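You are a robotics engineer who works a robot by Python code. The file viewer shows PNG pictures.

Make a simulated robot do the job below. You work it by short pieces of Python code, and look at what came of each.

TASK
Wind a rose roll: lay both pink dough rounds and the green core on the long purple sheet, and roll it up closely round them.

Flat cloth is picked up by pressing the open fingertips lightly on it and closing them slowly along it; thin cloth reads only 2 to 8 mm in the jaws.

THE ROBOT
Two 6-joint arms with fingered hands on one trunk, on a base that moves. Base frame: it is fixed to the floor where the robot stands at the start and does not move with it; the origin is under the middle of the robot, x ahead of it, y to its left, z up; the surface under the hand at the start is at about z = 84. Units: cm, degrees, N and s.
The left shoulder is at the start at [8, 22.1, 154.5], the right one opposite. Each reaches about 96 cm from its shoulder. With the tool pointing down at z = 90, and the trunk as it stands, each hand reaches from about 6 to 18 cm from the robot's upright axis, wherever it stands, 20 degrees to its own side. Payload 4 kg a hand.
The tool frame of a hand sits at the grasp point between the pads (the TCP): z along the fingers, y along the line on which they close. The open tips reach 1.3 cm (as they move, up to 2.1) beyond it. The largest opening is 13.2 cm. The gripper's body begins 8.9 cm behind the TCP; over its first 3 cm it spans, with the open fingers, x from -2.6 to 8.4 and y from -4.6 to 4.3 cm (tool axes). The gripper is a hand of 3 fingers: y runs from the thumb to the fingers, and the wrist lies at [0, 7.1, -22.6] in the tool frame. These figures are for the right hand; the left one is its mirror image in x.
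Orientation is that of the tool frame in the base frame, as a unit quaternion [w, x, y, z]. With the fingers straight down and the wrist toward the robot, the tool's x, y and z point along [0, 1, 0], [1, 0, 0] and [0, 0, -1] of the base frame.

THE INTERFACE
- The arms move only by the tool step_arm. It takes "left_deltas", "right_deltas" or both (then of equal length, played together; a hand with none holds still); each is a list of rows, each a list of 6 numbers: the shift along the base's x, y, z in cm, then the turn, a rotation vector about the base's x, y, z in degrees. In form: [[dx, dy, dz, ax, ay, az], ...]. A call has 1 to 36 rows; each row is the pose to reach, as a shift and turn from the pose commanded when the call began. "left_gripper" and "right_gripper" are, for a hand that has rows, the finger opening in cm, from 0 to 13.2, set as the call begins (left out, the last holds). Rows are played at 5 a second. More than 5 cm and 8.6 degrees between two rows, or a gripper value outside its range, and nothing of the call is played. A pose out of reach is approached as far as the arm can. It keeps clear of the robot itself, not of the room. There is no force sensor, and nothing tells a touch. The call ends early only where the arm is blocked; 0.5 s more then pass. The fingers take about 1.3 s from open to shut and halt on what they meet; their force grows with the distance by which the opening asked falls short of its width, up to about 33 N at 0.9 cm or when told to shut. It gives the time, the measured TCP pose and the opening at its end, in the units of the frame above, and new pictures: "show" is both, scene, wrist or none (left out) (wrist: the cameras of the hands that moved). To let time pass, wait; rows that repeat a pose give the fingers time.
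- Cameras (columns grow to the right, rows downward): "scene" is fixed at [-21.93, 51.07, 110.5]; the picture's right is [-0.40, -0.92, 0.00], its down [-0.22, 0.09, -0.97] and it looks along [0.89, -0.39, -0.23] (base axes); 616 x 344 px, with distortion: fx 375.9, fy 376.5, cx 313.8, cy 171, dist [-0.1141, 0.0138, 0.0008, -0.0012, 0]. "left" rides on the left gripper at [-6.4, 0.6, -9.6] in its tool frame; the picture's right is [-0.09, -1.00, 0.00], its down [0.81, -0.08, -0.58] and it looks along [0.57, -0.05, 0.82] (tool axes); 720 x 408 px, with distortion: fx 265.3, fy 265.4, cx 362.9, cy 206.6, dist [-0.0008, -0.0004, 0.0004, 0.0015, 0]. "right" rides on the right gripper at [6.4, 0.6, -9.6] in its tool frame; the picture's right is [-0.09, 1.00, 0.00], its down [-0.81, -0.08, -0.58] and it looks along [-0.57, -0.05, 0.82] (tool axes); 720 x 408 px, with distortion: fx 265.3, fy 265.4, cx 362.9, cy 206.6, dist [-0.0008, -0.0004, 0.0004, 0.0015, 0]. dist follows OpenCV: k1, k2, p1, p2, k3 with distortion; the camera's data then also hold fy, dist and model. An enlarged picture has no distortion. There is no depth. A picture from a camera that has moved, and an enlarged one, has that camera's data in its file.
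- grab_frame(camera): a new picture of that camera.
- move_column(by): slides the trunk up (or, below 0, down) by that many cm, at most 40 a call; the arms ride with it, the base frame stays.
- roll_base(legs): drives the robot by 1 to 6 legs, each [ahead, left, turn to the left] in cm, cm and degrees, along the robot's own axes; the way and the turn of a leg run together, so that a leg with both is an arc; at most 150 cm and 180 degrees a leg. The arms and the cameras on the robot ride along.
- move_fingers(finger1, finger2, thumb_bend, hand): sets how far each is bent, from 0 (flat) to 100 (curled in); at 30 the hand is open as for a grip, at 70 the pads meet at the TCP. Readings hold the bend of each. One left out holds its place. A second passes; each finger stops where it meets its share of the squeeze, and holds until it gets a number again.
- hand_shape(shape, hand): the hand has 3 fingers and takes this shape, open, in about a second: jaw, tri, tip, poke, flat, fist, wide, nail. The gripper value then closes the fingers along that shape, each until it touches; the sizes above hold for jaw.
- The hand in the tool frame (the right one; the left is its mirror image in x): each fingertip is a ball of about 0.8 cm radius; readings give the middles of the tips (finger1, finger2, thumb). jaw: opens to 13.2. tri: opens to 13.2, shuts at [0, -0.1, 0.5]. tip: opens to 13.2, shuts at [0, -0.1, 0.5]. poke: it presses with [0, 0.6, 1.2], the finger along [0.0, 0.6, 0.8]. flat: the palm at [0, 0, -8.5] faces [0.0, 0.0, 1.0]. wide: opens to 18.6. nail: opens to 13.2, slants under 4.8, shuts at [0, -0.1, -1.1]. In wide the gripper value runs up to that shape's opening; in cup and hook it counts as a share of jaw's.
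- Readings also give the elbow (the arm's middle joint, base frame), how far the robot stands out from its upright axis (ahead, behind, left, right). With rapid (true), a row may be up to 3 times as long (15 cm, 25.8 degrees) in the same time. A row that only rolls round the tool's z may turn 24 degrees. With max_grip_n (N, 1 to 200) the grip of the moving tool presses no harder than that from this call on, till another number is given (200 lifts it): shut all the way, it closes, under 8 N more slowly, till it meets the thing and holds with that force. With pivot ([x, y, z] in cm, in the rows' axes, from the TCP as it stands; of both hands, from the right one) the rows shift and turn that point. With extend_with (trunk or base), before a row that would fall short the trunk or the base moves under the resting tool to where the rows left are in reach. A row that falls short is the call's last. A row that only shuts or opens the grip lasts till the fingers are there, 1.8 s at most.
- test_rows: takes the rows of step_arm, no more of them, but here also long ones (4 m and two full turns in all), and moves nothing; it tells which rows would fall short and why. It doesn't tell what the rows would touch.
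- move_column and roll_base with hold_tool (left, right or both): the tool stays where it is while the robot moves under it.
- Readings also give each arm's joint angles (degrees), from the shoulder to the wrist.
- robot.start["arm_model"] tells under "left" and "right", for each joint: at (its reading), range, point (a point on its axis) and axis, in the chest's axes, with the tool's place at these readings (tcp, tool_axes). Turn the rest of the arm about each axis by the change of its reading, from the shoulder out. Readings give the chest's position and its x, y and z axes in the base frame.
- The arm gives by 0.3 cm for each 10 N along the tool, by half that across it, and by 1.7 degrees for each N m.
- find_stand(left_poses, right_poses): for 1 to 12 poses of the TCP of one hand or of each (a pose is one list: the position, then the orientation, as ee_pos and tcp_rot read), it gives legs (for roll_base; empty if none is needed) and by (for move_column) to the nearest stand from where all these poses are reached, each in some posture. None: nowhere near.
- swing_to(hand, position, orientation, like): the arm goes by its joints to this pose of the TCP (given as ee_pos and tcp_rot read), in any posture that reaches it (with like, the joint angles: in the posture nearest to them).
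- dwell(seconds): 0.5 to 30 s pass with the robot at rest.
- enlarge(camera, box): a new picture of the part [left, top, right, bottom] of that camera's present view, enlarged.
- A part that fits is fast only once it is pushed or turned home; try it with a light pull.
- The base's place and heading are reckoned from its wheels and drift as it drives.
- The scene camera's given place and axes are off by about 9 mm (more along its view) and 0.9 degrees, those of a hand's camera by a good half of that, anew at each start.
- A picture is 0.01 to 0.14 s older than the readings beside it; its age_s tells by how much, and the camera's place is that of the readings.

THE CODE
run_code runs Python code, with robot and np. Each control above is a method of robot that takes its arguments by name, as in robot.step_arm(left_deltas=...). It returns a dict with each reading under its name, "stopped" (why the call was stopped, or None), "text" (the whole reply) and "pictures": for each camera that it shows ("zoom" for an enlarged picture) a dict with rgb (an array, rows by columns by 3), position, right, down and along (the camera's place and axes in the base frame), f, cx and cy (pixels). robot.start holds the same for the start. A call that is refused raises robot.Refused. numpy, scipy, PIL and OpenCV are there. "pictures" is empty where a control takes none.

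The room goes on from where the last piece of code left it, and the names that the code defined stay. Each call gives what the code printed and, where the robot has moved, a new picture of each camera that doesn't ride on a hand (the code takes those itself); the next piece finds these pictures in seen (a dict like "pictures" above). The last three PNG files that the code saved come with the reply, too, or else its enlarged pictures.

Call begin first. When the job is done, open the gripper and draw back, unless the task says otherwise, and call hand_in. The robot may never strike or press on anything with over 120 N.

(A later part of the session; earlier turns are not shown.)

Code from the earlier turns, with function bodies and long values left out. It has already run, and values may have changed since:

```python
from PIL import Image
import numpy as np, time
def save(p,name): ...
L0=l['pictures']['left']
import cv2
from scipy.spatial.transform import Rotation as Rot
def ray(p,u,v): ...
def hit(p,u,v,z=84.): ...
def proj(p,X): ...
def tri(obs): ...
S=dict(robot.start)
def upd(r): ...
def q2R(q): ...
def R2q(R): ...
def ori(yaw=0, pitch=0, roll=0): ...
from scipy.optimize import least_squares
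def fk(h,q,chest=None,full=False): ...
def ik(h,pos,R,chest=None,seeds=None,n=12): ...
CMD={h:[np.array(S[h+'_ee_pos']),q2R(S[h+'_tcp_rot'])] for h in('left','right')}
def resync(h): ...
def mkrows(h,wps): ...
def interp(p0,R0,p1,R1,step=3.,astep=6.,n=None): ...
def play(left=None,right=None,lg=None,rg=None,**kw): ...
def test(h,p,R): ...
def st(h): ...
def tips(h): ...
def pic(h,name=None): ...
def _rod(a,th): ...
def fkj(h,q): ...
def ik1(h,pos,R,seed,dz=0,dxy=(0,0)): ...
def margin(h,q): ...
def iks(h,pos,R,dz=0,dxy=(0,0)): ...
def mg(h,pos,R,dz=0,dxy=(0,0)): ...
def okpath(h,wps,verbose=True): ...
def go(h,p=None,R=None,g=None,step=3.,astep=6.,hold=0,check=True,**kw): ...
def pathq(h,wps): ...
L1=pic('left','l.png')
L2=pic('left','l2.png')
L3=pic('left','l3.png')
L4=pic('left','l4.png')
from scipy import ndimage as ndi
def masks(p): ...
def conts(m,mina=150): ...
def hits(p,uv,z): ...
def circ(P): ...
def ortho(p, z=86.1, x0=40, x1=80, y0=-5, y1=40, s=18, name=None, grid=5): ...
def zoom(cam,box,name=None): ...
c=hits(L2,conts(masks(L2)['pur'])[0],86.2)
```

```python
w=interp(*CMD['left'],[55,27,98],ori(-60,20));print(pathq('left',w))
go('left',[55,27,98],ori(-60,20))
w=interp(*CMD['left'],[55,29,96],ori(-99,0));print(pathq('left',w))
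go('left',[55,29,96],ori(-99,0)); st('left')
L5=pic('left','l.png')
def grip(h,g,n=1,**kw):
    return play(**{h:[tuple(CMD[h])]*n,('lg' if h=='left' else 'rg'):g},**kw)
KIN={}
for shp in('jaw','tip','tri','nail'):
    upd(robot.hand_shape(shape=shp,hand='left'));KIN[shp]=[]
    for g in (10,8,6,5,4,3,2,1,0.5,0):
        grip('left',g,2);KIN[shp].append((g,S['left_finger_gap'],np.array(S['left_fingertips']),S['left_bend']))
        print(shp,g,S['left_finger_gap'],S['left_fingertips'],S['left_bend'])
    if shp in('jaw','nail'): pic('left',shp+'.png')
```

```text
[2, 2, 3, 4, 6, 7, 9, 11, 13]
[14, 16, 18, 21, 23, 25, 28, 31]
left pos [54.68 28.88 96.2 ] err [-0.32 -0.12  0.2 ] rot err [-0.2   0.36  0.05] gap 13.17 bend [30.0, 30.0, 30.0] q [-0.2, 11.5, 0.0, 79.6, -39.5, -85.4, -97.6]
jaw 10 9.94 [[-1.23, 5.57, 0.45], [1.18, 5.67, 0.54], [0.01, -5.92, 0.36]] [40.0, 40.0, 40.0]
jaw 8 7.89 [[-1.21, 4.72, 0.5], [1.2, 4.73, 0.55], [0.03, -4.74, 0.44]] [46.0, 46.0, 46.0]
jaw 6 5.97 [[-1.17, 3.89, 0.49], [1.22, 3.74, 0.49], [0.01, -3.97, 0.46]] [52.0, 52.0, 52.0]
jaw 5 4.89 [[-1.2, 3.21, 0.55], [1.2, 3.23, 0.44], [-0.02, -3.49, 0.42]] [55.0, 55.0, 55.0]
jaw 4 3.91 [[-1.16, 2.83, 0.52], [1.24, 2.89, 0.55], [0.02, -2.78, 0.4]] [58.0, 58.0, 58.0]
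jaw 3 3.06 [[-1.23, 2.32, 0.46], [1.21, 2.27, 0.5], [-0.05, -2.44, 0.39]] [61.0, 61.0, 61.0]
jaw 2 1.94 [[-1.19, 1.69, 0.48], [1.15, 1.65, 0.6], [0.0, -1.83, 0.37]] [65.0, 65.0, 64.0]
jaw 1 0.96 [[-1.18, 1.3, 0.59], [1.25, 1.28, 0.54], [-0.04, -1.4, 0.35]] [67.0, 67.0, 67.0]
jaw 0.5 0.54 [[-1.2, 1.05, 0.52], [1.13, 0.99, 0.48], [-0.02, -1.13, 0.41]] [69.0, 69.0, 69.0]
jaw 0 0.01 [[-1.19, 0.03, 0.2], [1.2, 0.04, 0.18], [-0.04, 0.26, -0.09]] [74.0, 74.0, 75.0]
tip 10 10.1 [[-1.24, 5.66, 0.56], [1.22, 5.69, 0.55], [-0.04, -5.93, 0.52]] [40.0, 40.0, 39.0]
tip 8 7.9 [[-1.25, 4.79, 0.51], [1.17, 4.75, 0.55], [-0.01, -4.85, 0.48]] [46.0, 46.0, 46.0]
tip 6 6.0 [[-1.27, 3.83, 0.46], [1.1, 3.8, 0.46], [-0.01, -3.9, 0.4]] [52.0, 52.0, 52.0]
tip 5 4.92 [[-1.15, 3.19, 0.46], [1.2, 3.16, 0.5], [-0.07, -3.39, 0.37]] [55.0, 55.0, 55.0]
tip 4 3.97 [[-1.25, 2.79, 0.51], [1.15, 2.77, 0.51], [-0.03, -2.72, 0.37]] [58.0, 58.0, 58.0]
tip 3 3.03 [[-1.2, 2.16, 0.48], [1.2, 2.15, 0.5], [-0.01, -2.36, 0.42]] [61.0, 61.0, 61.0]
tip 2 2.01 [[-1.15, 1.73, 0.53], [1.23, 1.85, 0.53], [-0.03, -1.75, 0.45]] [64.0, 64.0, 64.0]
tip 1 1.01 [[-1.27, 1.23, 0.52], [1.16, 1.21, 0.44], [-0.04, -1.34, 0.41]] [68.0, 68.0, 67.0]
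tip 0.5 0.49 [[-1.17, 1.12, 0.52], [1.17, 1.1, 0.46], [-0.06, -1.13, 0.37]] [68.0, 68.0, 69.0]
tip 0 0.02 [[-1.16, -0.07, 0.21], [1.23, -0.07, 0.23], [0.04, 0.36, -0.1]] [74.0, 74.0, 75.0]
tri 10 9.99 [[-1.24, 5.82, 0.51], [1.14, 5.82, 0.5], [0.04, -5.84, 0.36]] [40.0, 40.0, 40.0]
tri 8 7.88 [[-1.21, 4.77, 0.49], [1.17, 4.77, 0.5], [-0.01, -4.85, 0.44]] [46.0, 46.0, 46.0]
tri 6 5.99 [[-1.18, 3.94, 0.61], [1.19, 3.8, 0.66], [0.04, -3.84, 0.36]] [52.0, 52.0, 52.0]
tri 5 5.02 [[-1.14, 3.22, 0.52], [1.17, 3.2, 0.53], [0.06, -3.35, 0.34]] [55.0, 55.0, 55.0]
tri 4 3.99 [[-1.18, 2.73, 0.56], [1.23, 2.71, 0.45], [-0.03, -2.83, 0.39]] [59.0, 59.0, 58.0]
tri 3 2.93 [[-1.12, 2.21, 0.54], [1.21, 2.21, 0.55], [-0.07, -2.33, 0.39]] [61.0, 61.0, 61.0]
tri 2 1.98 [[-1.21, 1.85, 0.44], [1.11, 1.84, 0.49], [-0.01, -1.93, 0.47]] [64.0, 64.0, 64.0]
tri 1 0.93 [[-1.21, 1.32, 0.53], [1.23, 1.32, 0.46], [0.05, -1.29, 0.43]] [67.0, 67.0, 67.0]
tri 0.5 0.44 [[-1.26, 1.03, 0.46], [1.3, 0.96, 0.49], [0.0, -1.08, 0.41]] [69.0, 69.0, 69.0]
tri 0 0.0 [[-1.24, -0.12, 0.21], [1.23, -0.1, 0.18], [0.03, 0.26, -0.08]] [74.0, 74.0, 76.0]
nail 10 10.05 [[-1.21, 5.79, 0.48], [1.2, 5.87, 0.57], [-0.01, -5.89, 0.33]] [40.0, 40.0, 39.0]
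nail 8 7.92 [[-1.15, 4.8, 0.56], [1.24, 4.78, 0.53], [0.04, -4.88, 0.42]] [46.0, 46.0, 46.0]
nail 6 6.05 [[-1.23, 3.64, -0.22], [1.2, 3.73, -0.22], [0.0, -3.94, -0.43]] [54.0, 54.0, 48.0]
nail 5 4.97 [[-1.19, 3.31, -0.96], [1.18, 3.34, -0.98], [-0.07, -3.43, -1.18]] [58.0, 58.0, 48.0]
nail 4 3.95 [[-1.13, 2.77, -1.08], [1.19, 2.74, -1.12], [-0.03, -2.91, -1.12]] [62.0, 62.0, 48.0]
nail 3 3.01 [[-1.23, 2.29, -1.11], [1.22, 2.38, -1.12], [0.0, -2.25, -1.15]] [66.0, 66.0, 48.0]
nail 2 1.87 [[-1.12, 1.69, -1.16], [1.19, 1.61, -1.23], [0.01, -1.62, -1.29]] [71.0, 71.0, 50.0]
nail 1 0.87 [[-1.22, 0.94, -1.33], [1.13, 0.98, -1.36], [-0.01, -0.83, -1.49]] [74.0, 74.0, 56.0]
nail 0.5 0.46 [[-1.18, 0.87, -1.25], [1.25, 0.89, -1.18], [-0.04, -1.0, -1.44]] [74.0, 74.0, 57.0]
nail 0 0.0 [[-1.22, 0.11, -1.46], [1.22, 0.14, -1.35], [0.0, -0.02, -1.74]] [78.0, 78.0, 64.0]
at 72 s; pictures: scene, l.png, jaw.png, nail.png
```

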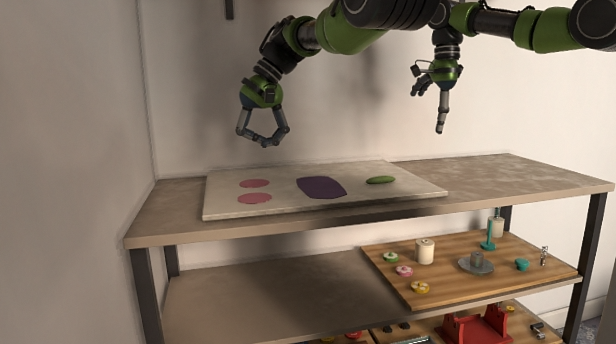

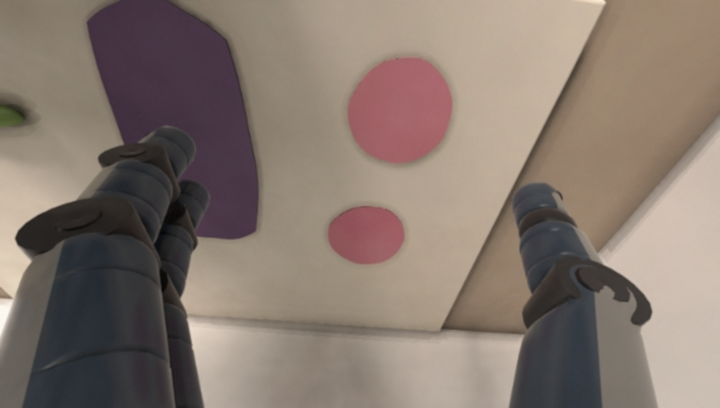

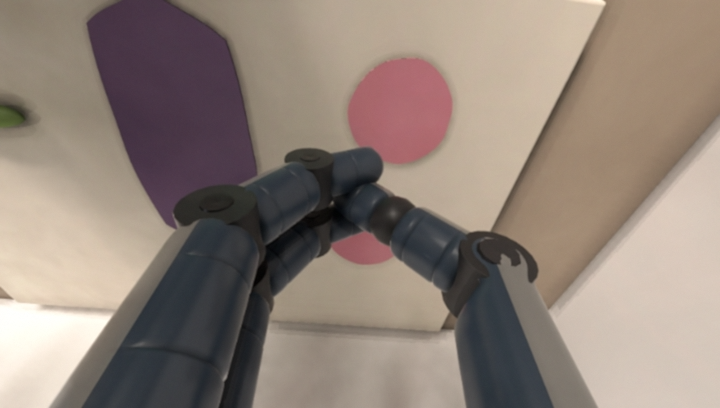

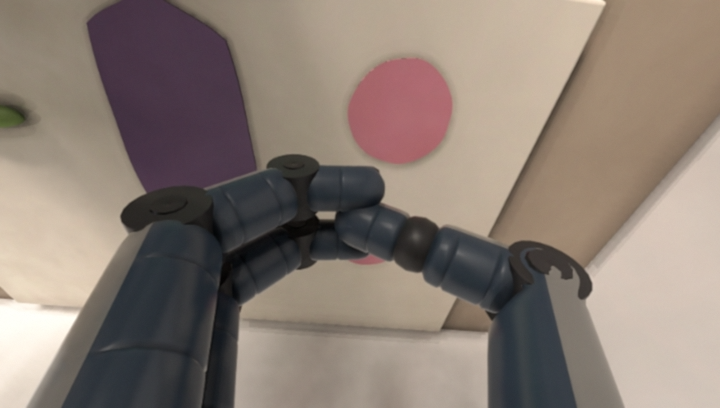

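```python
grip('left',3,2); 
def zoomat(cam,X,w=100,name=None,p=None):
    if cam=='scene': p=SC
    else: p=pic(cam)
    u,v=proj(p,X)[0];H,W=p['rgb'].shape[:2];h=w*H/W
    u=np.clip(u,w/2,W-w/2);v=np.clip(v,h/2,H-h/2)
    z=zoom(cam,[round(u-w/2),round(v-h/2),round(u+w/2),round(v+h/2)],name);return z
SC=pic('scene')
z1=zoomat('scene',np.array(S['left_ee_pos'])+[3,0,0],70)
upd(robot.hand_shape(shape='jaw',hand='left'));grip('left',3,3)
z2=zoomat('scene',np.array(S['left_ee_pos'])+[3,0,0],70)
Image.fromarray(np.vstack([z1['rgb'],z2['rgb']])).save('z.png')
go('left',[60.5,23.5,89],ori(-99,0));st('left')
for z in (88,87.6,87.4,87.3,87.2,87.1,87.0,86.9,86.8):
    go('left',[60.5,23.5,z],hold=2,check=False); e=np.array(S['left_ee_pos'])-CMD['left'][0]
    print(z,S['left_ee_pos'],e,tips('left')[:,2],S['left_fingertips'],S['left_bend'])
    if z==88: e0=e[2]
    if e[2]-e0>.2: break
zoomat('scene',np.array(S['left_ee_pos'])+[3,0,0],70,'z2.png')
```

```text
left pos [60.31 23.37 89.2 ] err [-0.19 -0.13  0.2 ] rot err [-0.1   0.24  0.05] gap 3.01 bend [61.0, 61.0, 61.0] q [-6.4, 26.0, 0.0, 46.3, -41.6, -75.0, -80.3]
88 [60.41, 23.31, 88.14] [-0.09 -0.19  0.14] [87.65 87.67 87.72] [[-1.15, 2.29, 0.5], [1.21, 2.28, 0.48], [-0.07, -2.41, 0.41]] [61.0, 61.0, 61.0]
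87.6 [60.25, 23.4, 87.76] [-0.25 -0.1   0.16] [87.27 87.29 87.34] [[-1.15, 2.29, 0.5], [1.21, 2.28, 0.48], [-0.07, -2.41, 0.41]] [61.0, 61.0, 61.0]
87.4 [60.36, 23.31, 87.54] [-0.14 -0.19  0.14] [87.05 87.07 87.12] [[-1.15, 2.29, 0.5], [1.21, 2.28, 0.48], [-0.07, -2.41, 0.41]] [61.0, 61.0, 61.0]
87.3 [60.36, 23.33, 87.54] [-0.14 -0.17  0.24] [87.05 87.07 87.12] [[-1.15, 2.29, 0.5], [1.21, 2.28, 0.48], [-0.07, -2.41, 0.41]] [61.0, 61.0, 61.0]
87.2 [60.22, 23.29, 87.32] [-0.28 -0.21  0.12] [86.83 86.85 86.9 ] [[-1.15, 2.29, 0.5], [1.21, 2.28, 0.48], [-0.07, -2.41, 0.41]] [61.0, 61.0, 61.0]
87.1 [60.27, 23.4, 87.18] [-0.23 -0.1   0.08] [86.69 86.71 86.76] [[-1.15, 2.29, 0.5], [1.21, 2.28, 0.48], [-0.07, -2.41, 0.41]] [61.0, 61.0, 61.0]
87.0 [60.3, 23.33, 87.12] [-0.2  -0.17  0.12] [86.63 86.65 86.7 ] [[-1.15, 2.29, 0.5], [1.21, 2.28, 0.48], [-0.07, -2.41, 0.41]] [61.0, 61.0, 61.0]
86.9 [60.31, 23.31, 86.94] [-0.19 -0.19  0.04] [86.45 86.47 86.52] [[-1.15, 2.29, 0.5], [1.21, 2.28, 0.48], [-0.07, -2.41, 0.41]] [61.0, 61.0, 61.0]
86.8 [60.38, 23.27, 86.86] [-0.12 -0.23  0.06] [86.37 86.39 86.44] [[-1.15, 2.29, 0.5], [1.21, 2.28, 0.48], [-0.07, -2.41, 0.41]] [61.0, 61.0, 61.0]
at 86 s; pictures: scene, z.png, z2.png
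```

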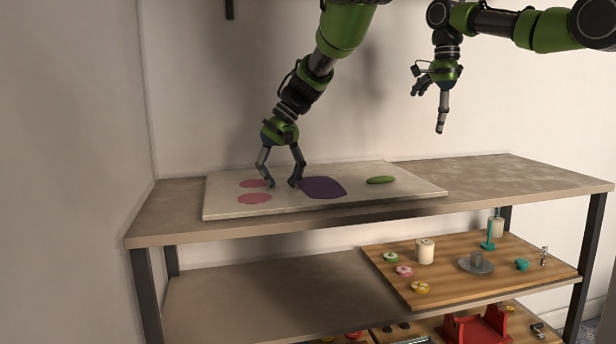

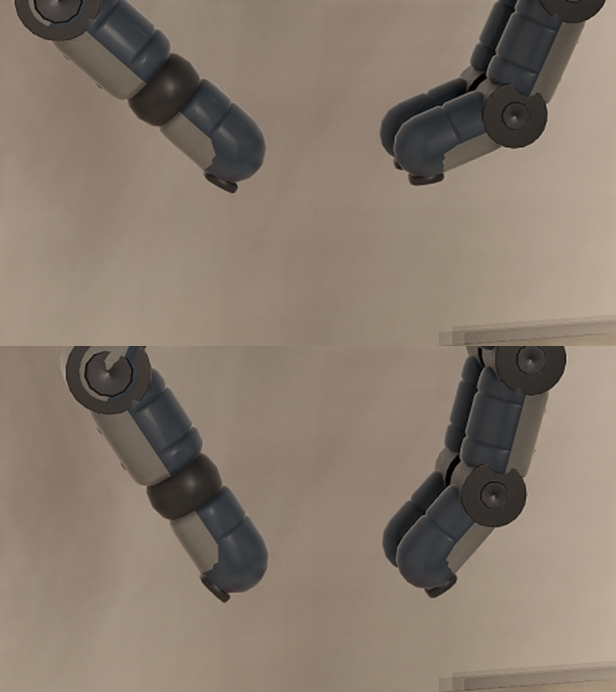

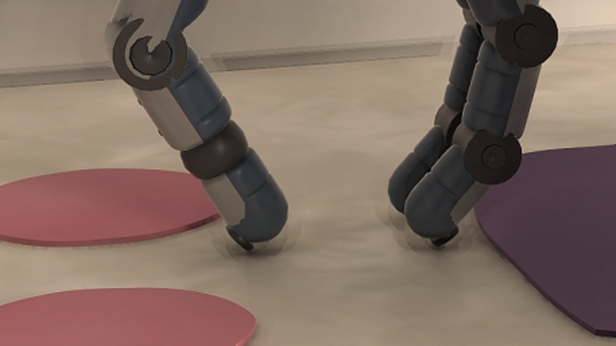

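```python
ims=[]
for z in (86.7,86.6,86.5,86.4,86.3,86.2,86.1,86.0,85.9,85.8):
    go('left',[60.5,23.5,z],hold=2,check=False); e=np.array(S['left_ee_pos'])-CMD['left'][0]
    print(z,S['left_ee_pos'],e,tips('left')[:,2],S['left_fingertips'],S['left_bend'],S['left_finger_gap'])
    ims.append(zoom('scene',[250,170,320,200])['rgb'])
    if e[2]>.33 or abs(S['left_finger_gap']-3.01)>.25: break
Image.fromarray(np.vstack([ims[0],ims[len(ims)//2],ims[-1]])).save('z.png')
```

```text
86.7 [60.39, 23.26, 86.86] [-0.11 -0.24  0.16] [86.37 86.39 86.44] [[-1.15, 2.29, 0.5], [1.21, 2.28, 0.48], [-0.07, -2.41, 0.41]] [61.0, 61.0, 61.0] 3.01
86.6 [60.4, 23.29, 86.85] [-0.1  -0.21  0.25] [86.36 86.38 86.43] [[-1.15, 2.29, 0.5], [1.21, 2.28, 0.48], [-0.07, -2.41, 0.41]] [61.0, 61.0, 61.0] 3.02
86.5 [60.21, 23.47, 86.9] [-0.29 -0.03  0.4 ] [86.4  86.42 86.47] [[-1.15, 2.29, 0.5], [1.21, 2.28, 0.48], [0.06, -2.31, 0.43]] [61.0, 61.0, 62.0] 2.89
at 89 s; pictures: scene, z.png
```

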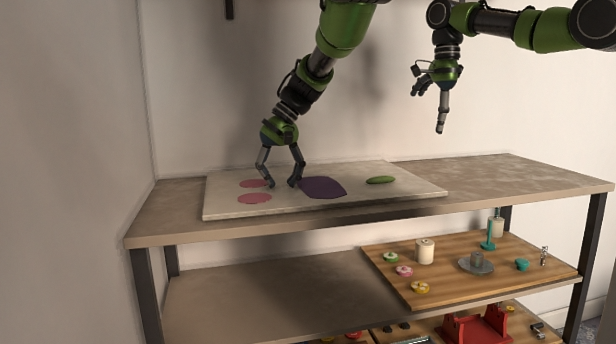

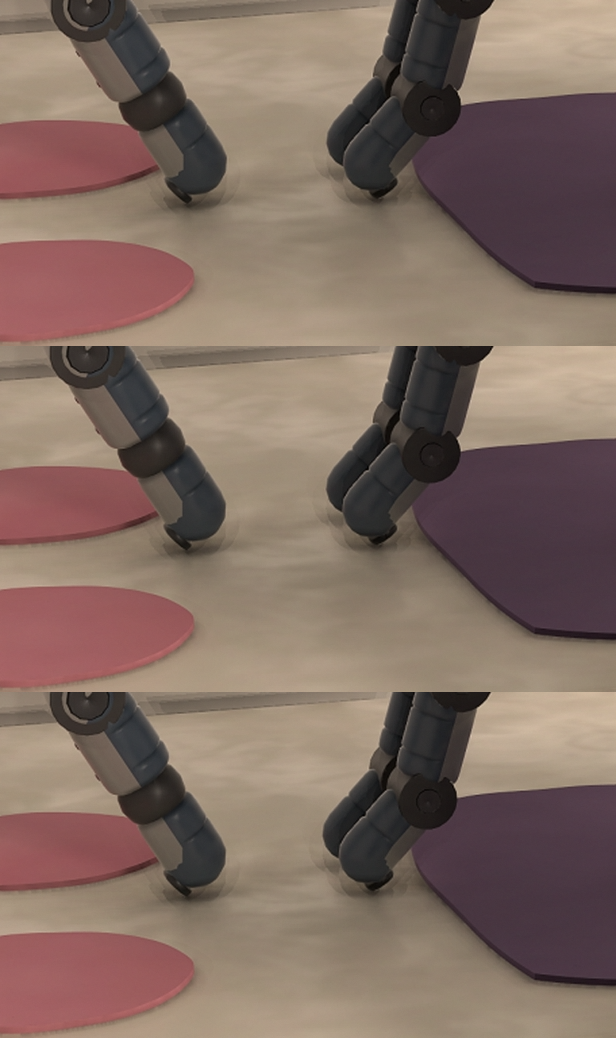

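```python
go('left',[60.5,23.5,93]); L6=pic('left')
go('left',[52,24,95],ori(-99,0)); L7=pic('left','l.png')
go('left',[50,14,97],ori(-99,0)); L8=pic('left','l2.png')
Lz=zoom('left',[230,110,470,246],'z.png')
print(np.array(S['left_fingertips']), proj(L8,tips('left')), proj(Lz,tips('left')))
```

```text
[[-1.15  2.29  0.5 ]
 [ 1.21  2.28  0.48]
 [-0.02 -2.48  0.43]] [[310.18 166.96]
 [311.33 211.96]
 [415.75 198.75]] [[241.33 172.75]
 [244.83 307.67]
 [557.75 268.07]]
at 92 s; pictures: scene, l.png, l2.png, z.png
```

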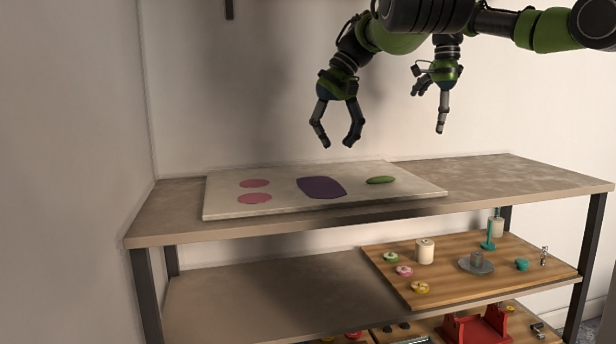

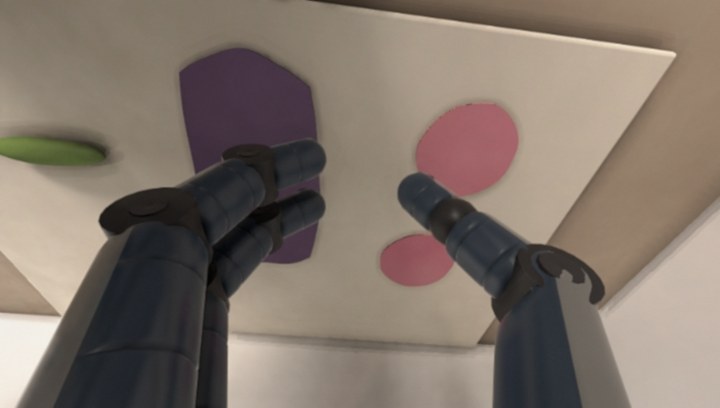

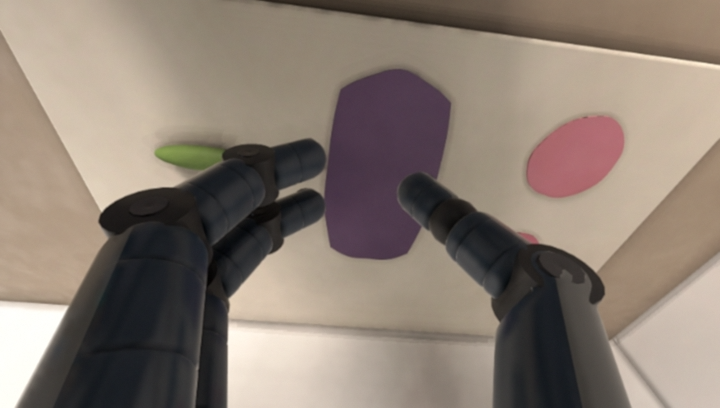

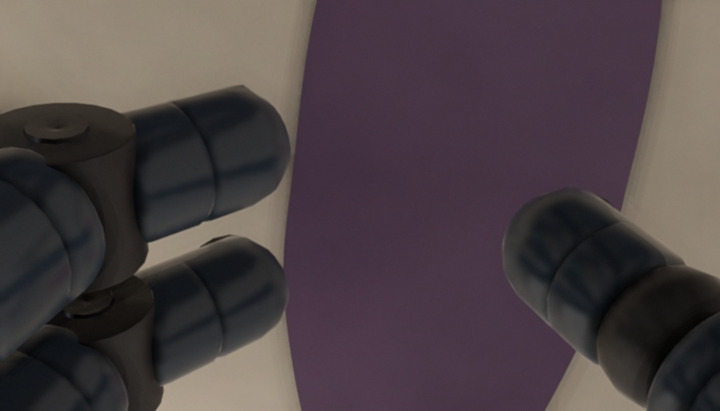

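```python
HE={'left':np.zeros(6),'right':np.zeros(6)}
def corr(p,x=None):
    x=HE[p['cam']] if x is None else x
    A=np.array([p['right'],p['down'],p['along']]).T
    A2=A@Rot.from_rotvec(np.radians(x[3:])).as_matrix()
    q=dict(p);q['position']=np.array(p['position'])+A@x[:3];q['right'],q['down'],q['along']=A2.T;return q
for p in (L0,Lz): p['cam']='left'
Lz['cam']='left'
views=dict(L0=L0,L1=L1,L2=L2,L3=L3,L4=L4,L5=L5,L7=L7,L8=L8)
# contour points away from the fingers / borders
def cpts(p,key):
    m=masks(p)[key];im=p['rgb'].astype(float)
    board=(im[...,0]>im[...,2]*1.08)&(im[...,1]>im[...,2]*1.04)&(im.sum(2)>250)
    fing=(im[...,2]>=im[...,0]*.98)&(im[...,1]>im[...,0]*.95)
    far=~ndi.binary_dilation(ndi.binary_opening(fing,iterations=2),iterations=7);far[:3]=0;far[-3:]=0;far[:,:3]=0;far[:,-3:]=0
    return [c[far[c[:,1].astype(int),c[:,0].astype(int)]][::4] for c in conts(m,400)[:2]]
obs=[]
for n,p in views.items():
    for c in cpts(p,'pink'):
        if len(c)>15: obs.append((p,c,int(hits(p,c,86)[:,0].mean()>60.5)))
pts=dict(farL=[(L0,583,66),(L1,405,201),(L2,338,167),(L3,368,33),(L4,245,60),(L5,256,232),(L8,407,252)],nearL=[(L2,487,216),(L3,624,59),(L4,428,88),(L5,227,40),(L7,310,86),(L8,451,102)],farR=[(L1,421,132),(L2,341,88),(L8,330,246)],nearR=[(L1,628,191),(L2,528,126),(L5,87,22),(L7,180,72),(L8,340,89)],bnl=[(L2,464,361),(L4,425,304),(L5,605,2),(L7,675,54)],bfl=[(L0,348,199),(L1,314,272),(L2,266,259),(L3,258,212),(L5,442,329),(L7,478,344)])
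tp=L8['tips']
def res(x):
    he=x[:6];zb=x[6];r=[he[:3]/.35,he[3:]/.4,[(zb-85.4)/.1]]
    for p,c,k in obs:
        P=hits(corr(p,he),c,zb+.2);r.append((np.linalg.norm(P[:,:2]-x[7+3*k:9+3*k],axis=1)-x[9+3*k])/.12/np.sqrt(len(c)/4))
    for i,(n,o) in enumerate(pts.items()):
        X=np.r_[x[13+2*i:15+2*i],zb+(.2 if n[0]!='b' else -.1)]
        for p,u,v in o: r.append((proj(corr(p,he),X)[0]-[u,v])/1.5)
    r.append(((proj(corr(Lz,he),tp)-[[231,146],[235,289],[564,249]])/6).ravel())
    return np.concatenate(r)
x0=np.r_[np.zeros(6),85.4,54.7,30.9,3.6,66.3,27.8,3.6,np.concatenate([tri(o)[:2] for o in pts.values()])]
s=least_squares(res,x0,loss='soft_l1');print(s.x,s.cost,len(s.fun));HE['left']=s.x[:6]
print(proj(corr(Lz),tp))
ortho(corr(L2),85.65,name='o.png')
for p,c,k in obs: print(k,circ(hits(corr(p),c,85.6)))
```

```text
[ 0.07  0.24  0.76 -0.09 -0.22  0.24 85.45 54.96 31.51  3.61 66.55 28.4   3.59 65.16 17.71 49.45 20.56 63.55  9.56 47.95 12.41 49.21 43.66 84.23
 37.58] 59.29045012906644 776
[[227.34 145.18]
 [233.59 291.72]
 [566.68 247.36]]
0 (array([54.68, 31.14]), np.float64(3.280929085054578))
1 (array([66.67, 28.51]), np.float64(3.624750730988085))
0 (array([54.93, 31.64]), np.float64(3.5869920560506356))
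1 (array([66.5 , 28.49]), np.float64(3.533908260241501))
0 (array([55.01, 31.63]), np.float64(3.6001350055238825))
1 (array([66.65, 28.48]), np.float64(3.5580153318900463))
0 (array([55.09, 31.45]), np.float64(3.5622169093205036))
1 (array([66.52, 28.3 ]), np.float64(3.623447046531854))
0 (array([55.  , 31.54]), np.float64(3.619942206360744))
1 (array([66.58, 28.42]), np.float64(3.606738539696842))
0 (array([55.03, 31.58]), np.float64(3.677791130720796))
1 (array([66.59, 28.41]), np.float64(3.61760328642694))
0 (array([54.96, 31.52]), np.float64(3.678402417194195))
1 (array([66.62, 28.29]), np.float64(3.5862933481906283))
0 (array([54.94, 31.57]), np.float64(3.661632222714254))
at 92 s; pictures: o.png
```

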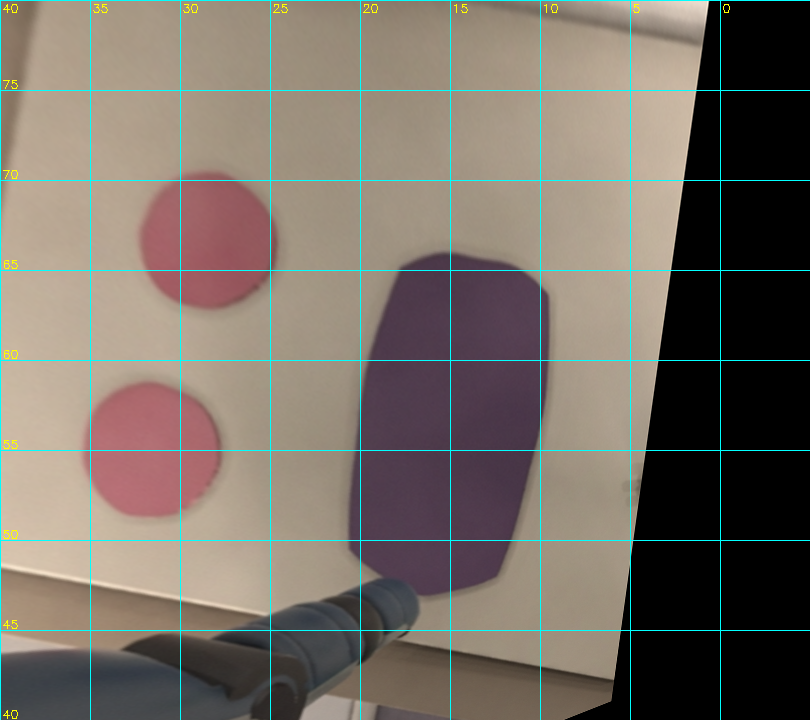

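```python
ZB=85.45
def goc(h,p,R=None,it=1,**kw):
    # go, then correct the steady offset so that the measured pose is p
    p=np.array(p,float);go(h,p+OFF[h],R,hold=1,**kw)
    for _ in range(it):
        e=np.array(S[h+'_ee_pos'])-p
        if np.abs(e).max()>.12:
            OFF[h]=OFF[h]-e*.8; go(h,p+OFF[h],hold=1,check=False)
OFF={'left':np.array([.2,.15,-.13]),'right':np.zeros(3)}
d=np.array([np.cos(np.radians(-99)),np.sin(np.radians(-99)),0])
A=np.array([54.96,31.5,0]);P=A+.6*d
go('left',P+[0,0,93],ori(-99,0),g=2.4);goc('left',P+[0,0,88.2]);st('left');print(OFF)
ims=[]
for z in (87.5,87.25,87.1,87.0):
    go('left',P+[0,0,z]+OFF['left'],hold=2,check=False);print(z,S['left_ee_pos'],S['left_fingertips'])
BOX=[222,176,292,212]
ims.append(zoom('scene',BOX)['rgb'])
for g in (2.05,1.7,1.35):
    grip('left',g,2);print(g,S['left_finger_gap'],S['left_ee_pos'])
ims.append(zoom('scene',BOX)['rgb'])
Image.fromarray(np.vstack(ims)).save('z.png');zoom('left',[230,110,470,290],'l.png')
```

```text
left pos [54.83 30.87 88.22] err [-0.24 -0.06  0.09] rot err [-0.21  0.25  0.17] gap 2.35 bend [63.0, 63.0, 63.0] q [2.4, 14.8, 0.0, 61.6, -41.2, -72.5, -89.8]
{'left': array([ 0.2 ,  0.02, -0.07]), 'right': array([0., 0., 0.])}
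87.5 [54.8, 30.87, 87.5] [[-1.16, 2.02, 0.54], [1.19, 1.96, 0.52], [-0.08, -2.08, 0.4]]
87.25 [54.95, 30.85, 87.33] [[-1.16, 2.02, 0.54], [1.19, 1.96, 0.52], [-0.08, -2.08, 0.4]]
87.1 [54.77, 30.76, 87.22] [[-1.16, 2.02, 0.54], [1.19, 1.96, 0.52], [-0.08, -2.08, 0.4]]
87.0 [54.76, 30.87, 87.02] [[-1.16, 2.02, 0.54], [1.19, 1.96, 0.52], [-0.08, -2.08, 0.4]]
2.05 2.07 [54.76, 30.86, 87.02]
1.7 1.48 [54.76, 30.86, 87.02]
1.35 1.45 [54.76, 30.86, 87.02]
at 101 s; pictures: scene, z.png, l.png
```

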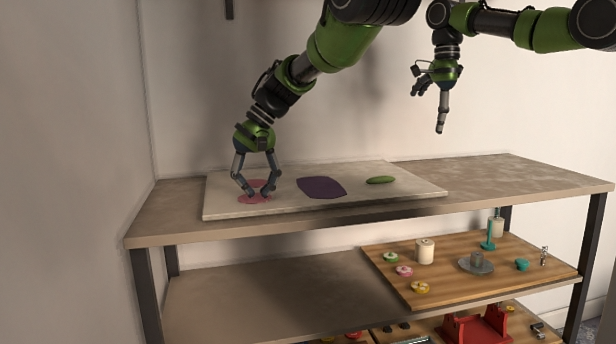

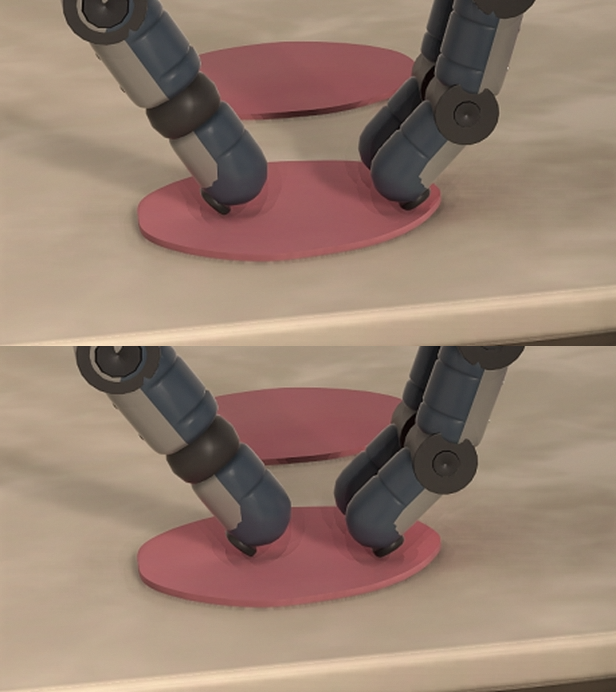

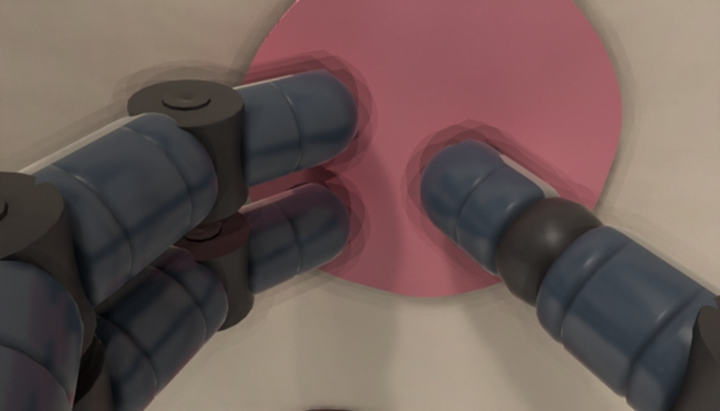

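```python
P=A+.4*d
go('left',P+[0,0,87.6]+OFF['left'],hold=1,check=False);grip('left',2.9,2)
ims=[]
for z in (87.1,86.95,86.85,86.78):
    go('left',P+[0,0,z]+OFF['left'],hold=2,check=False);print(z,S['left_ee_pos'],S['left_fingertips'])
ims.append(zoom('scene',BOX)['rgb'])
for g in (2.5,2.1,1.7):
    grip('left',g,2);print(g,S['left_finger_gap'],S['left_ee_pos'])
ims.append(zoom('scene',BOX)['rgb'])
Image.fromarray(np.vstack(ims)).save('z.png');zoom('left',[230,110,470,290],'l.png')
```

```text
87.1 [54.77, 31.15, 87.22] [[-1.2, 2.19, 0.59], [1.24, 2.2, 0.48], [0.01, -2.4, 0.36]]
86.95 [54.88, 31.21, 87.01] [[-1.2, 2.19, 0.59], [1.24, 2.2, 0.48], [0.01, -2.4, 0.36]]
86.85 [54.98, 30.98, 86.98] [[-1.2, 2.19, 0.59], [1.24, 2.2, 0.48], [0.01, -2.4, 0.36]]
86.78 [54.98, 30.97, 86.98] [[-1.2, 2.19, 0.59], [1.24, 2.2, 0.48], [0.01, -2.4, 0.36]]
2.5 2.41 [54.97, 30.97, 86.98]
2.1 2.0 [54.97, 30.96, 86.99]
1.7 1.55 [54.97, 30.97, 86.98]
at 108 s; pictures: scene, z.png, l.png
```

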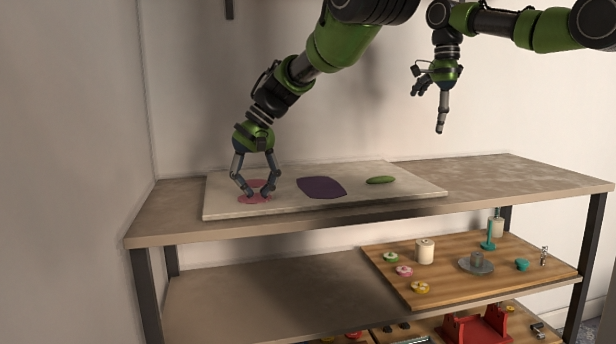

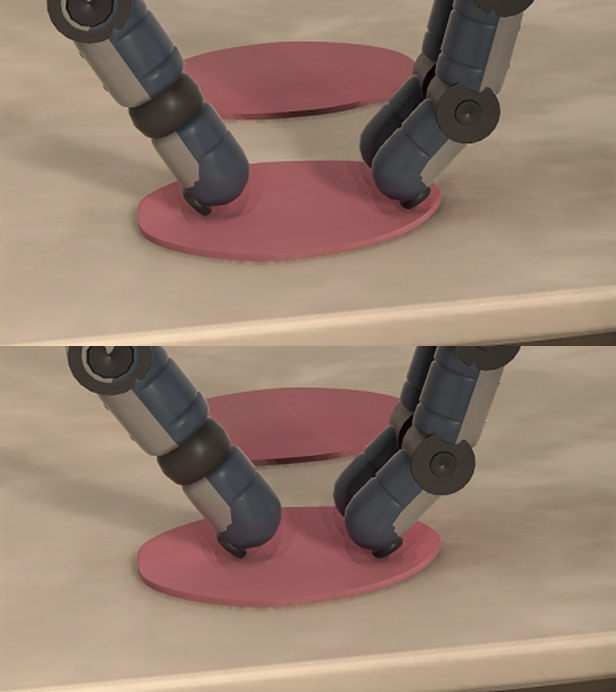

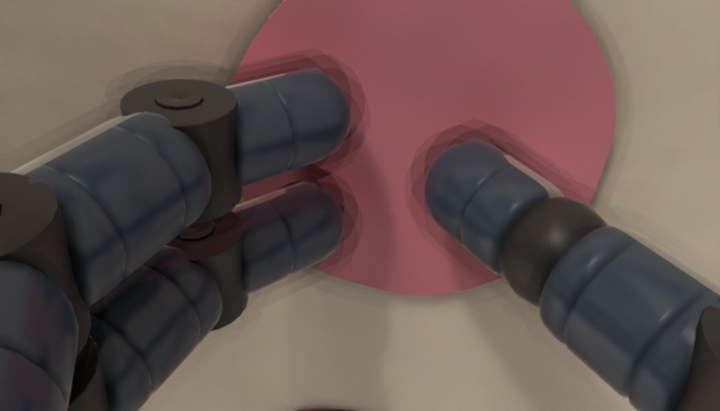

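```python
go('left',P+[0,0,87.6]+OFF['left'],hold=1,check=False);grip('left',2.9,2)
ims=[]
for z in (87.0,86.8,86.7,86.6,86.5):
    go('left',P+[0,0,z]+OFF['left'],hold=2,check=False);print(z,S['left_ee_pos'],S['left_fingertips'])
BX2=[236,184,276,206]
ims.append(zoom('scene',BX2)['rgb'])
for g in (2.5,2.1,1.7):
    grip('left',g,2);print(g,S['left_finger_gap'],S['left_ee_pos'],S['left_fingertips'])
ims.append(zoom('scene',BX2)['rgb'])
Image.fromarray(np.vstack(ims)).save('z.png');zoom('left',[230,110,470,290],'l.png')
```

```text
87.0 [54.8, 30.94, 87.13] [[-1.19, 2.16, 0.44], [1.23, 2.29, 0.52], [0.06, -2.29, 0.38]]
86.8 [54.92, 30.95, 86.92] [[-1.19, 2.16, 0.44], [1.23, 2.29, 0.52], [0.06, -2.29, 0.38]]
86.7 [54.92, 30.92, 86.89] [[-1.19, 2.16, 0.44], [1.23, 2.29, 0.52], [-0.03, -2.41, 0.39]]
86.6 [54.92, 30.92, 86.91] [[-1.17, 2.28, 0.55], [1.14, 2.25, 0.46], [0.03, -2.22, 0.38]]
86.5 [54.92, 30.91, 86.88] [[-1.17, 2.28, 0.55], [1.14, 2.25, 0.46], [-0.02, -2.34, 0.39]]
2.5 2.38 [54.87, 30.89, 86.92] [[-1.2, 1.89, 0.52], [1.17, 1.79, 0.53], [0.01, -1.89, 0.32]]
2.1 2.13 [54.95, 31.1, 86.97] [[-1.23, 1.72, 0.52], [1.17, 1.79, 0.53], [0.01, -1.89, 0.32]]
1.7 1.64 [54.95, 31.07, 86.8] [[-1.19, 1.46, 0.51], [1.19, 1.42, 0.52], [0.0, -1.57, 0.4]]
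at 117 s; pictures: scene, z.png, l.png
```

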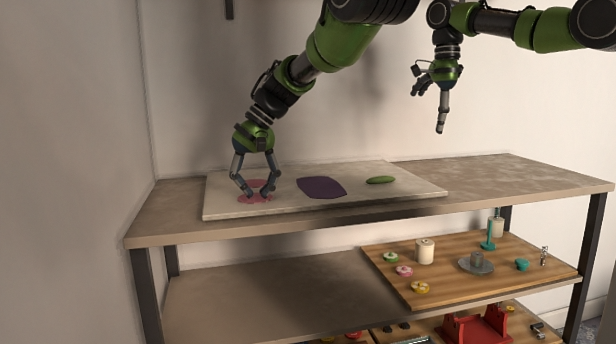

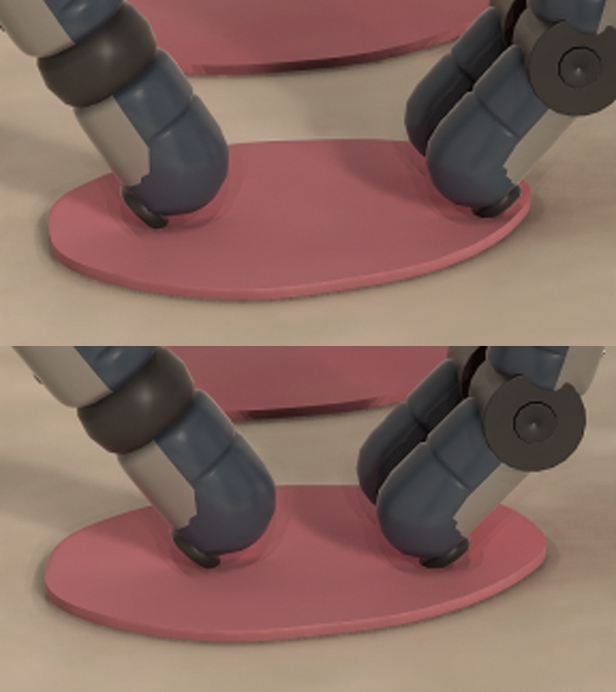

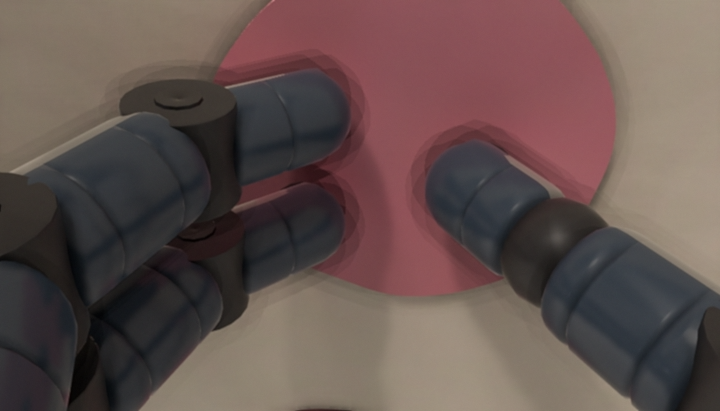

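```python
go('left',P+[0,0,88.5]+OFF['left'],hold=1,check=False,step=.8);go('left',P+[-1,0,93],g=7)
ims=[zoom('scene',BX2)['rgb']]
Image.fromarray(np.vstack(ims)).save('z.png');p=pic('left');zoom('left',[260,60,480,220],'l.png')
c=cpts(p,'pink');
for k in c: print(circ(hits(corr(p),k,85.65)))
ims=[]
for g in (13.2,10,7,4):
    grip('left',g,3); ims.append(cv2.resize(zoom('scene',[205,135,305,175])['rgb'],None,fx=1,fy=1))
Image.fromarray(np.vstack(ims)).save('z2.png')
```

```text
(array([54.89, 31.21]), np.float64(3.659495553641771))
(array([66.44, 28.36]), np.float64(3.6029867860075098))
at 126 s; pictures: scene, z.png, l.png, z2.png
```

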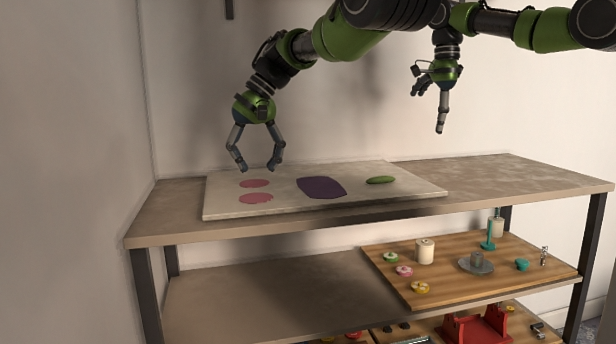

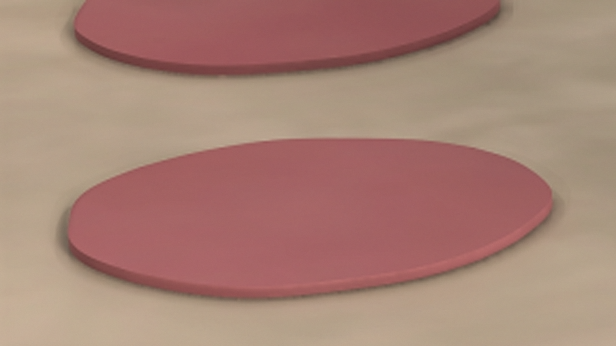

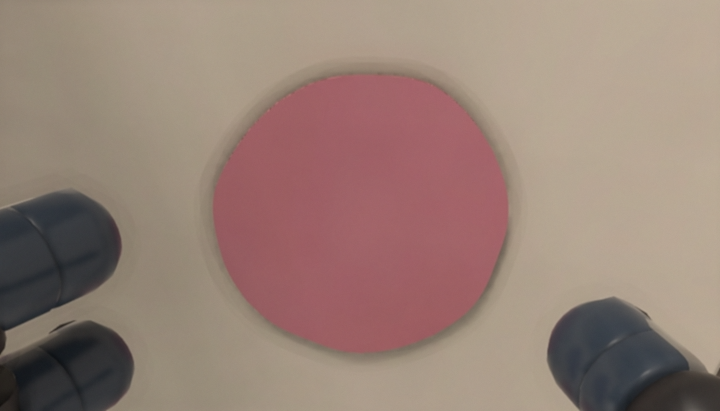

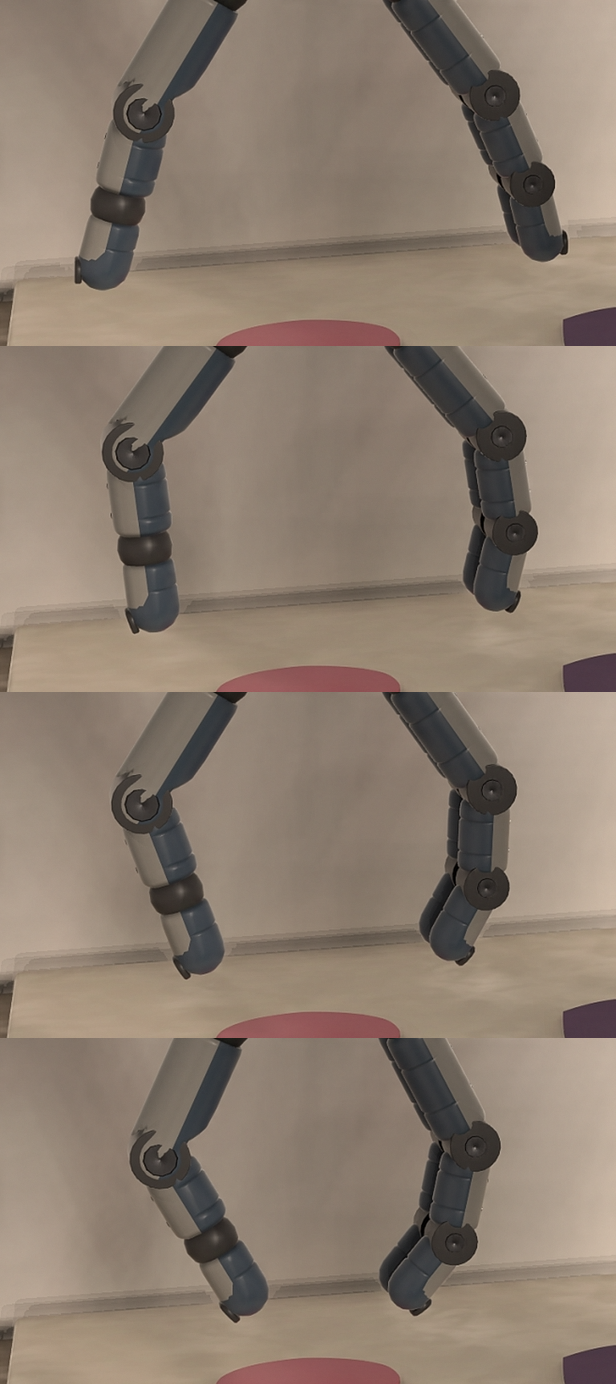

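```python
def mf(h,f=None,t=None,f2=None):
    a=dict(hand=h)
    if f is not None: a['finger1']=float(f);a['finger2']=float(f if f2 is None else f2)
    if t is not None: a['thumb_bend']=float(t)
    return upd(robot.move_fingers(**a))
ims=[];FT={};TT={}
mf('left',30,20)
for b in (10,20,30,40,50,60,66,70,73,76,80,84,88,92,96,100):
    mf('left',b,20);a=np.array(S['left_fingertips']);FT[b]=a[:2,1:].mean(0);print('f',b,a.tolist(),S['left_bend'])
    if b in(76,84,92): ims.append(zoom('scene',[215,135,295,175])['rgb'])
mf('left',20,20)
for b in (10,20,30,40,50,60,66,70,73,76,80,84,88,92,96,100):
    mf('left',20,b);a=np.array(S['left_fingertips']);TT[b]=a[2,1:];print('t',b,a[2].tolist(),S['left_bend'])
    if b in(76,84,92): ims.append(zoom('scene',[215,135,295,175])['rgb'])
mf('left',30,30)
Image.fromarray(np.hstack([np.vstack(ims[:3]),np.vstack(ims[3:])])).save('z.png')
```

```text
f 10 [[-1.22, 9.38, -0.6], [1.21, 9.44, -0.45], [0.08, -8.49, -0.08]] [10.0, 10.0, 20.0]
f 20 [[-1.12, 8.46, 0.05], [1.2, 8.39, -0.03], [0.08, -8.49, -0.08]] [20.0, 20.0, 20.0]
f 30 [[-1.09, 7.4, 0.42], [1.2, 7.46, 0.48], [0.08, -8.49, -0.08]] [30.0, 30.0, 20.0]
f 40 [[-1.2, 5.86, 0.58], [1.14, 5.79, 0.43], [0.08, -8.49, -0.08]] [39.0, 40.0, 20.0]
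f 50 [[-1.23, 4.24, 0.66], [1.21, 4.14, 0.54], [0.08, -8.49, -0.08]] [50.0, 50.0, 20.0]
f 60 [[-1.22, 2.5, 0.61], [1.19, 2.55, 0.46], [0.08, -8.49, -0.08]] [60.0, 60.0, 20.0]
f 66 [[-1.17, 1.47, 0.59], [1.26, 1.5, 0.49], [0.08, -8.49, -0.08]] [66.0, 66.0, 20.0]
f 70 [[-1.25, 0.85, 0.58], [1.17, 0.75, 0.51], [0.08, -8.49, -0.08]] [70.0, 70.0, 20.0]
f 73 [[-1.12, 0.23, 0.15], [1.17, 0.25, 0.26], [0.08, -8.49, -0.08]] [73.0, 73.0, 20.0]
f 76 [[-1.23, -0.22, -0.13], [1.22, -0.21, -0.2], [0.08, -8.49, -0.08]] [76.0, 76.0, 20.0]
f 80 [[-1.21, -0.78, -0.79], [1.22, -0.76, -0.71], [0.08, -8.49, -0.08]] [80.0, 80.0, 20.0]
f 84 [[-1.24, -1.3, -1.55], [1.17, -1.32, -1.49], [0.08, -8.49, -0.08]] [84.0, 84.0, 20.0]
f 88 [[-1.18, -1.68, -2.2], [1.23, -1.74, -2.22], [0.08, -8.49, -0.08]] [88.0, 88.0, 20.0]
f 92 [[-1.16, -1.85, -2.9], [1.28, -2.05, -2.91], [0.08, -8.49, -0.08]] [92.0, 92.0, 20.0]
f 96 [[-1.21, -2.12, -3.57], [1.21, -2.08, -3.76], [0.08, -8.49, -0.08]] [96.0, 96.0, 20.0]
f 100 [[-1.19, -2.19, -4.42], [1.19, -2.19, -4.34], [0.08, -8.49, -0.08]] [100.0, 100.0, 20.0]
t 10 [-0.03, -9.41, -0.64] [28.0, 26.0, 3.0]
t 20 [0.06, -8.6, -0.09] [20.0, 20.0, 22.0]
t 30 [0.05, -7.51, 0.4] [20.0, 20.0, 27.0]
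t 40 [0.0, -5.99, 0.47] [20.0, 20.0, 40.0]
t 50 [0.02, -4.21, 0.39] [20.0, 20.0, 50.0]
t 60 [0.04, -2.54, 0.37] [20.0, 20.0, 60.0]
t 66 [-0.03, -1.61, 0.33] [20.0, 20.0, 66.0]
t 70 [0.04, -0.85, 0.48] [20.0, 20.0, 70.0]
t 73 [-0.02, -0.37, 0.23] [20.0, 20.0, 73.0]
t 76 [-0.06, -0.11, -0.01] [20.0, 20.0, 75.0]
t 80 [0.03, 0.52, -0.38] [20.0, 20.0, 80.0]
t 84 [-0.05, 1.02, -0.73] [20.0, 20.0, 84.0]
t 88 [-0.01, 1.49, -1.09] [20.0, 20.0, 87.0]
t 92 [0.0, 1.92, -1.54] [20.0, 20.0, 92.0]
t 96 [-0.02, 2.39, -2.1] [20.0, 20.0, 96.0]
t 100 [0.1, 2.67, -2.47] [20.0, 20.0, 100.0]
at 159 s; pictures: scene, z.png
```

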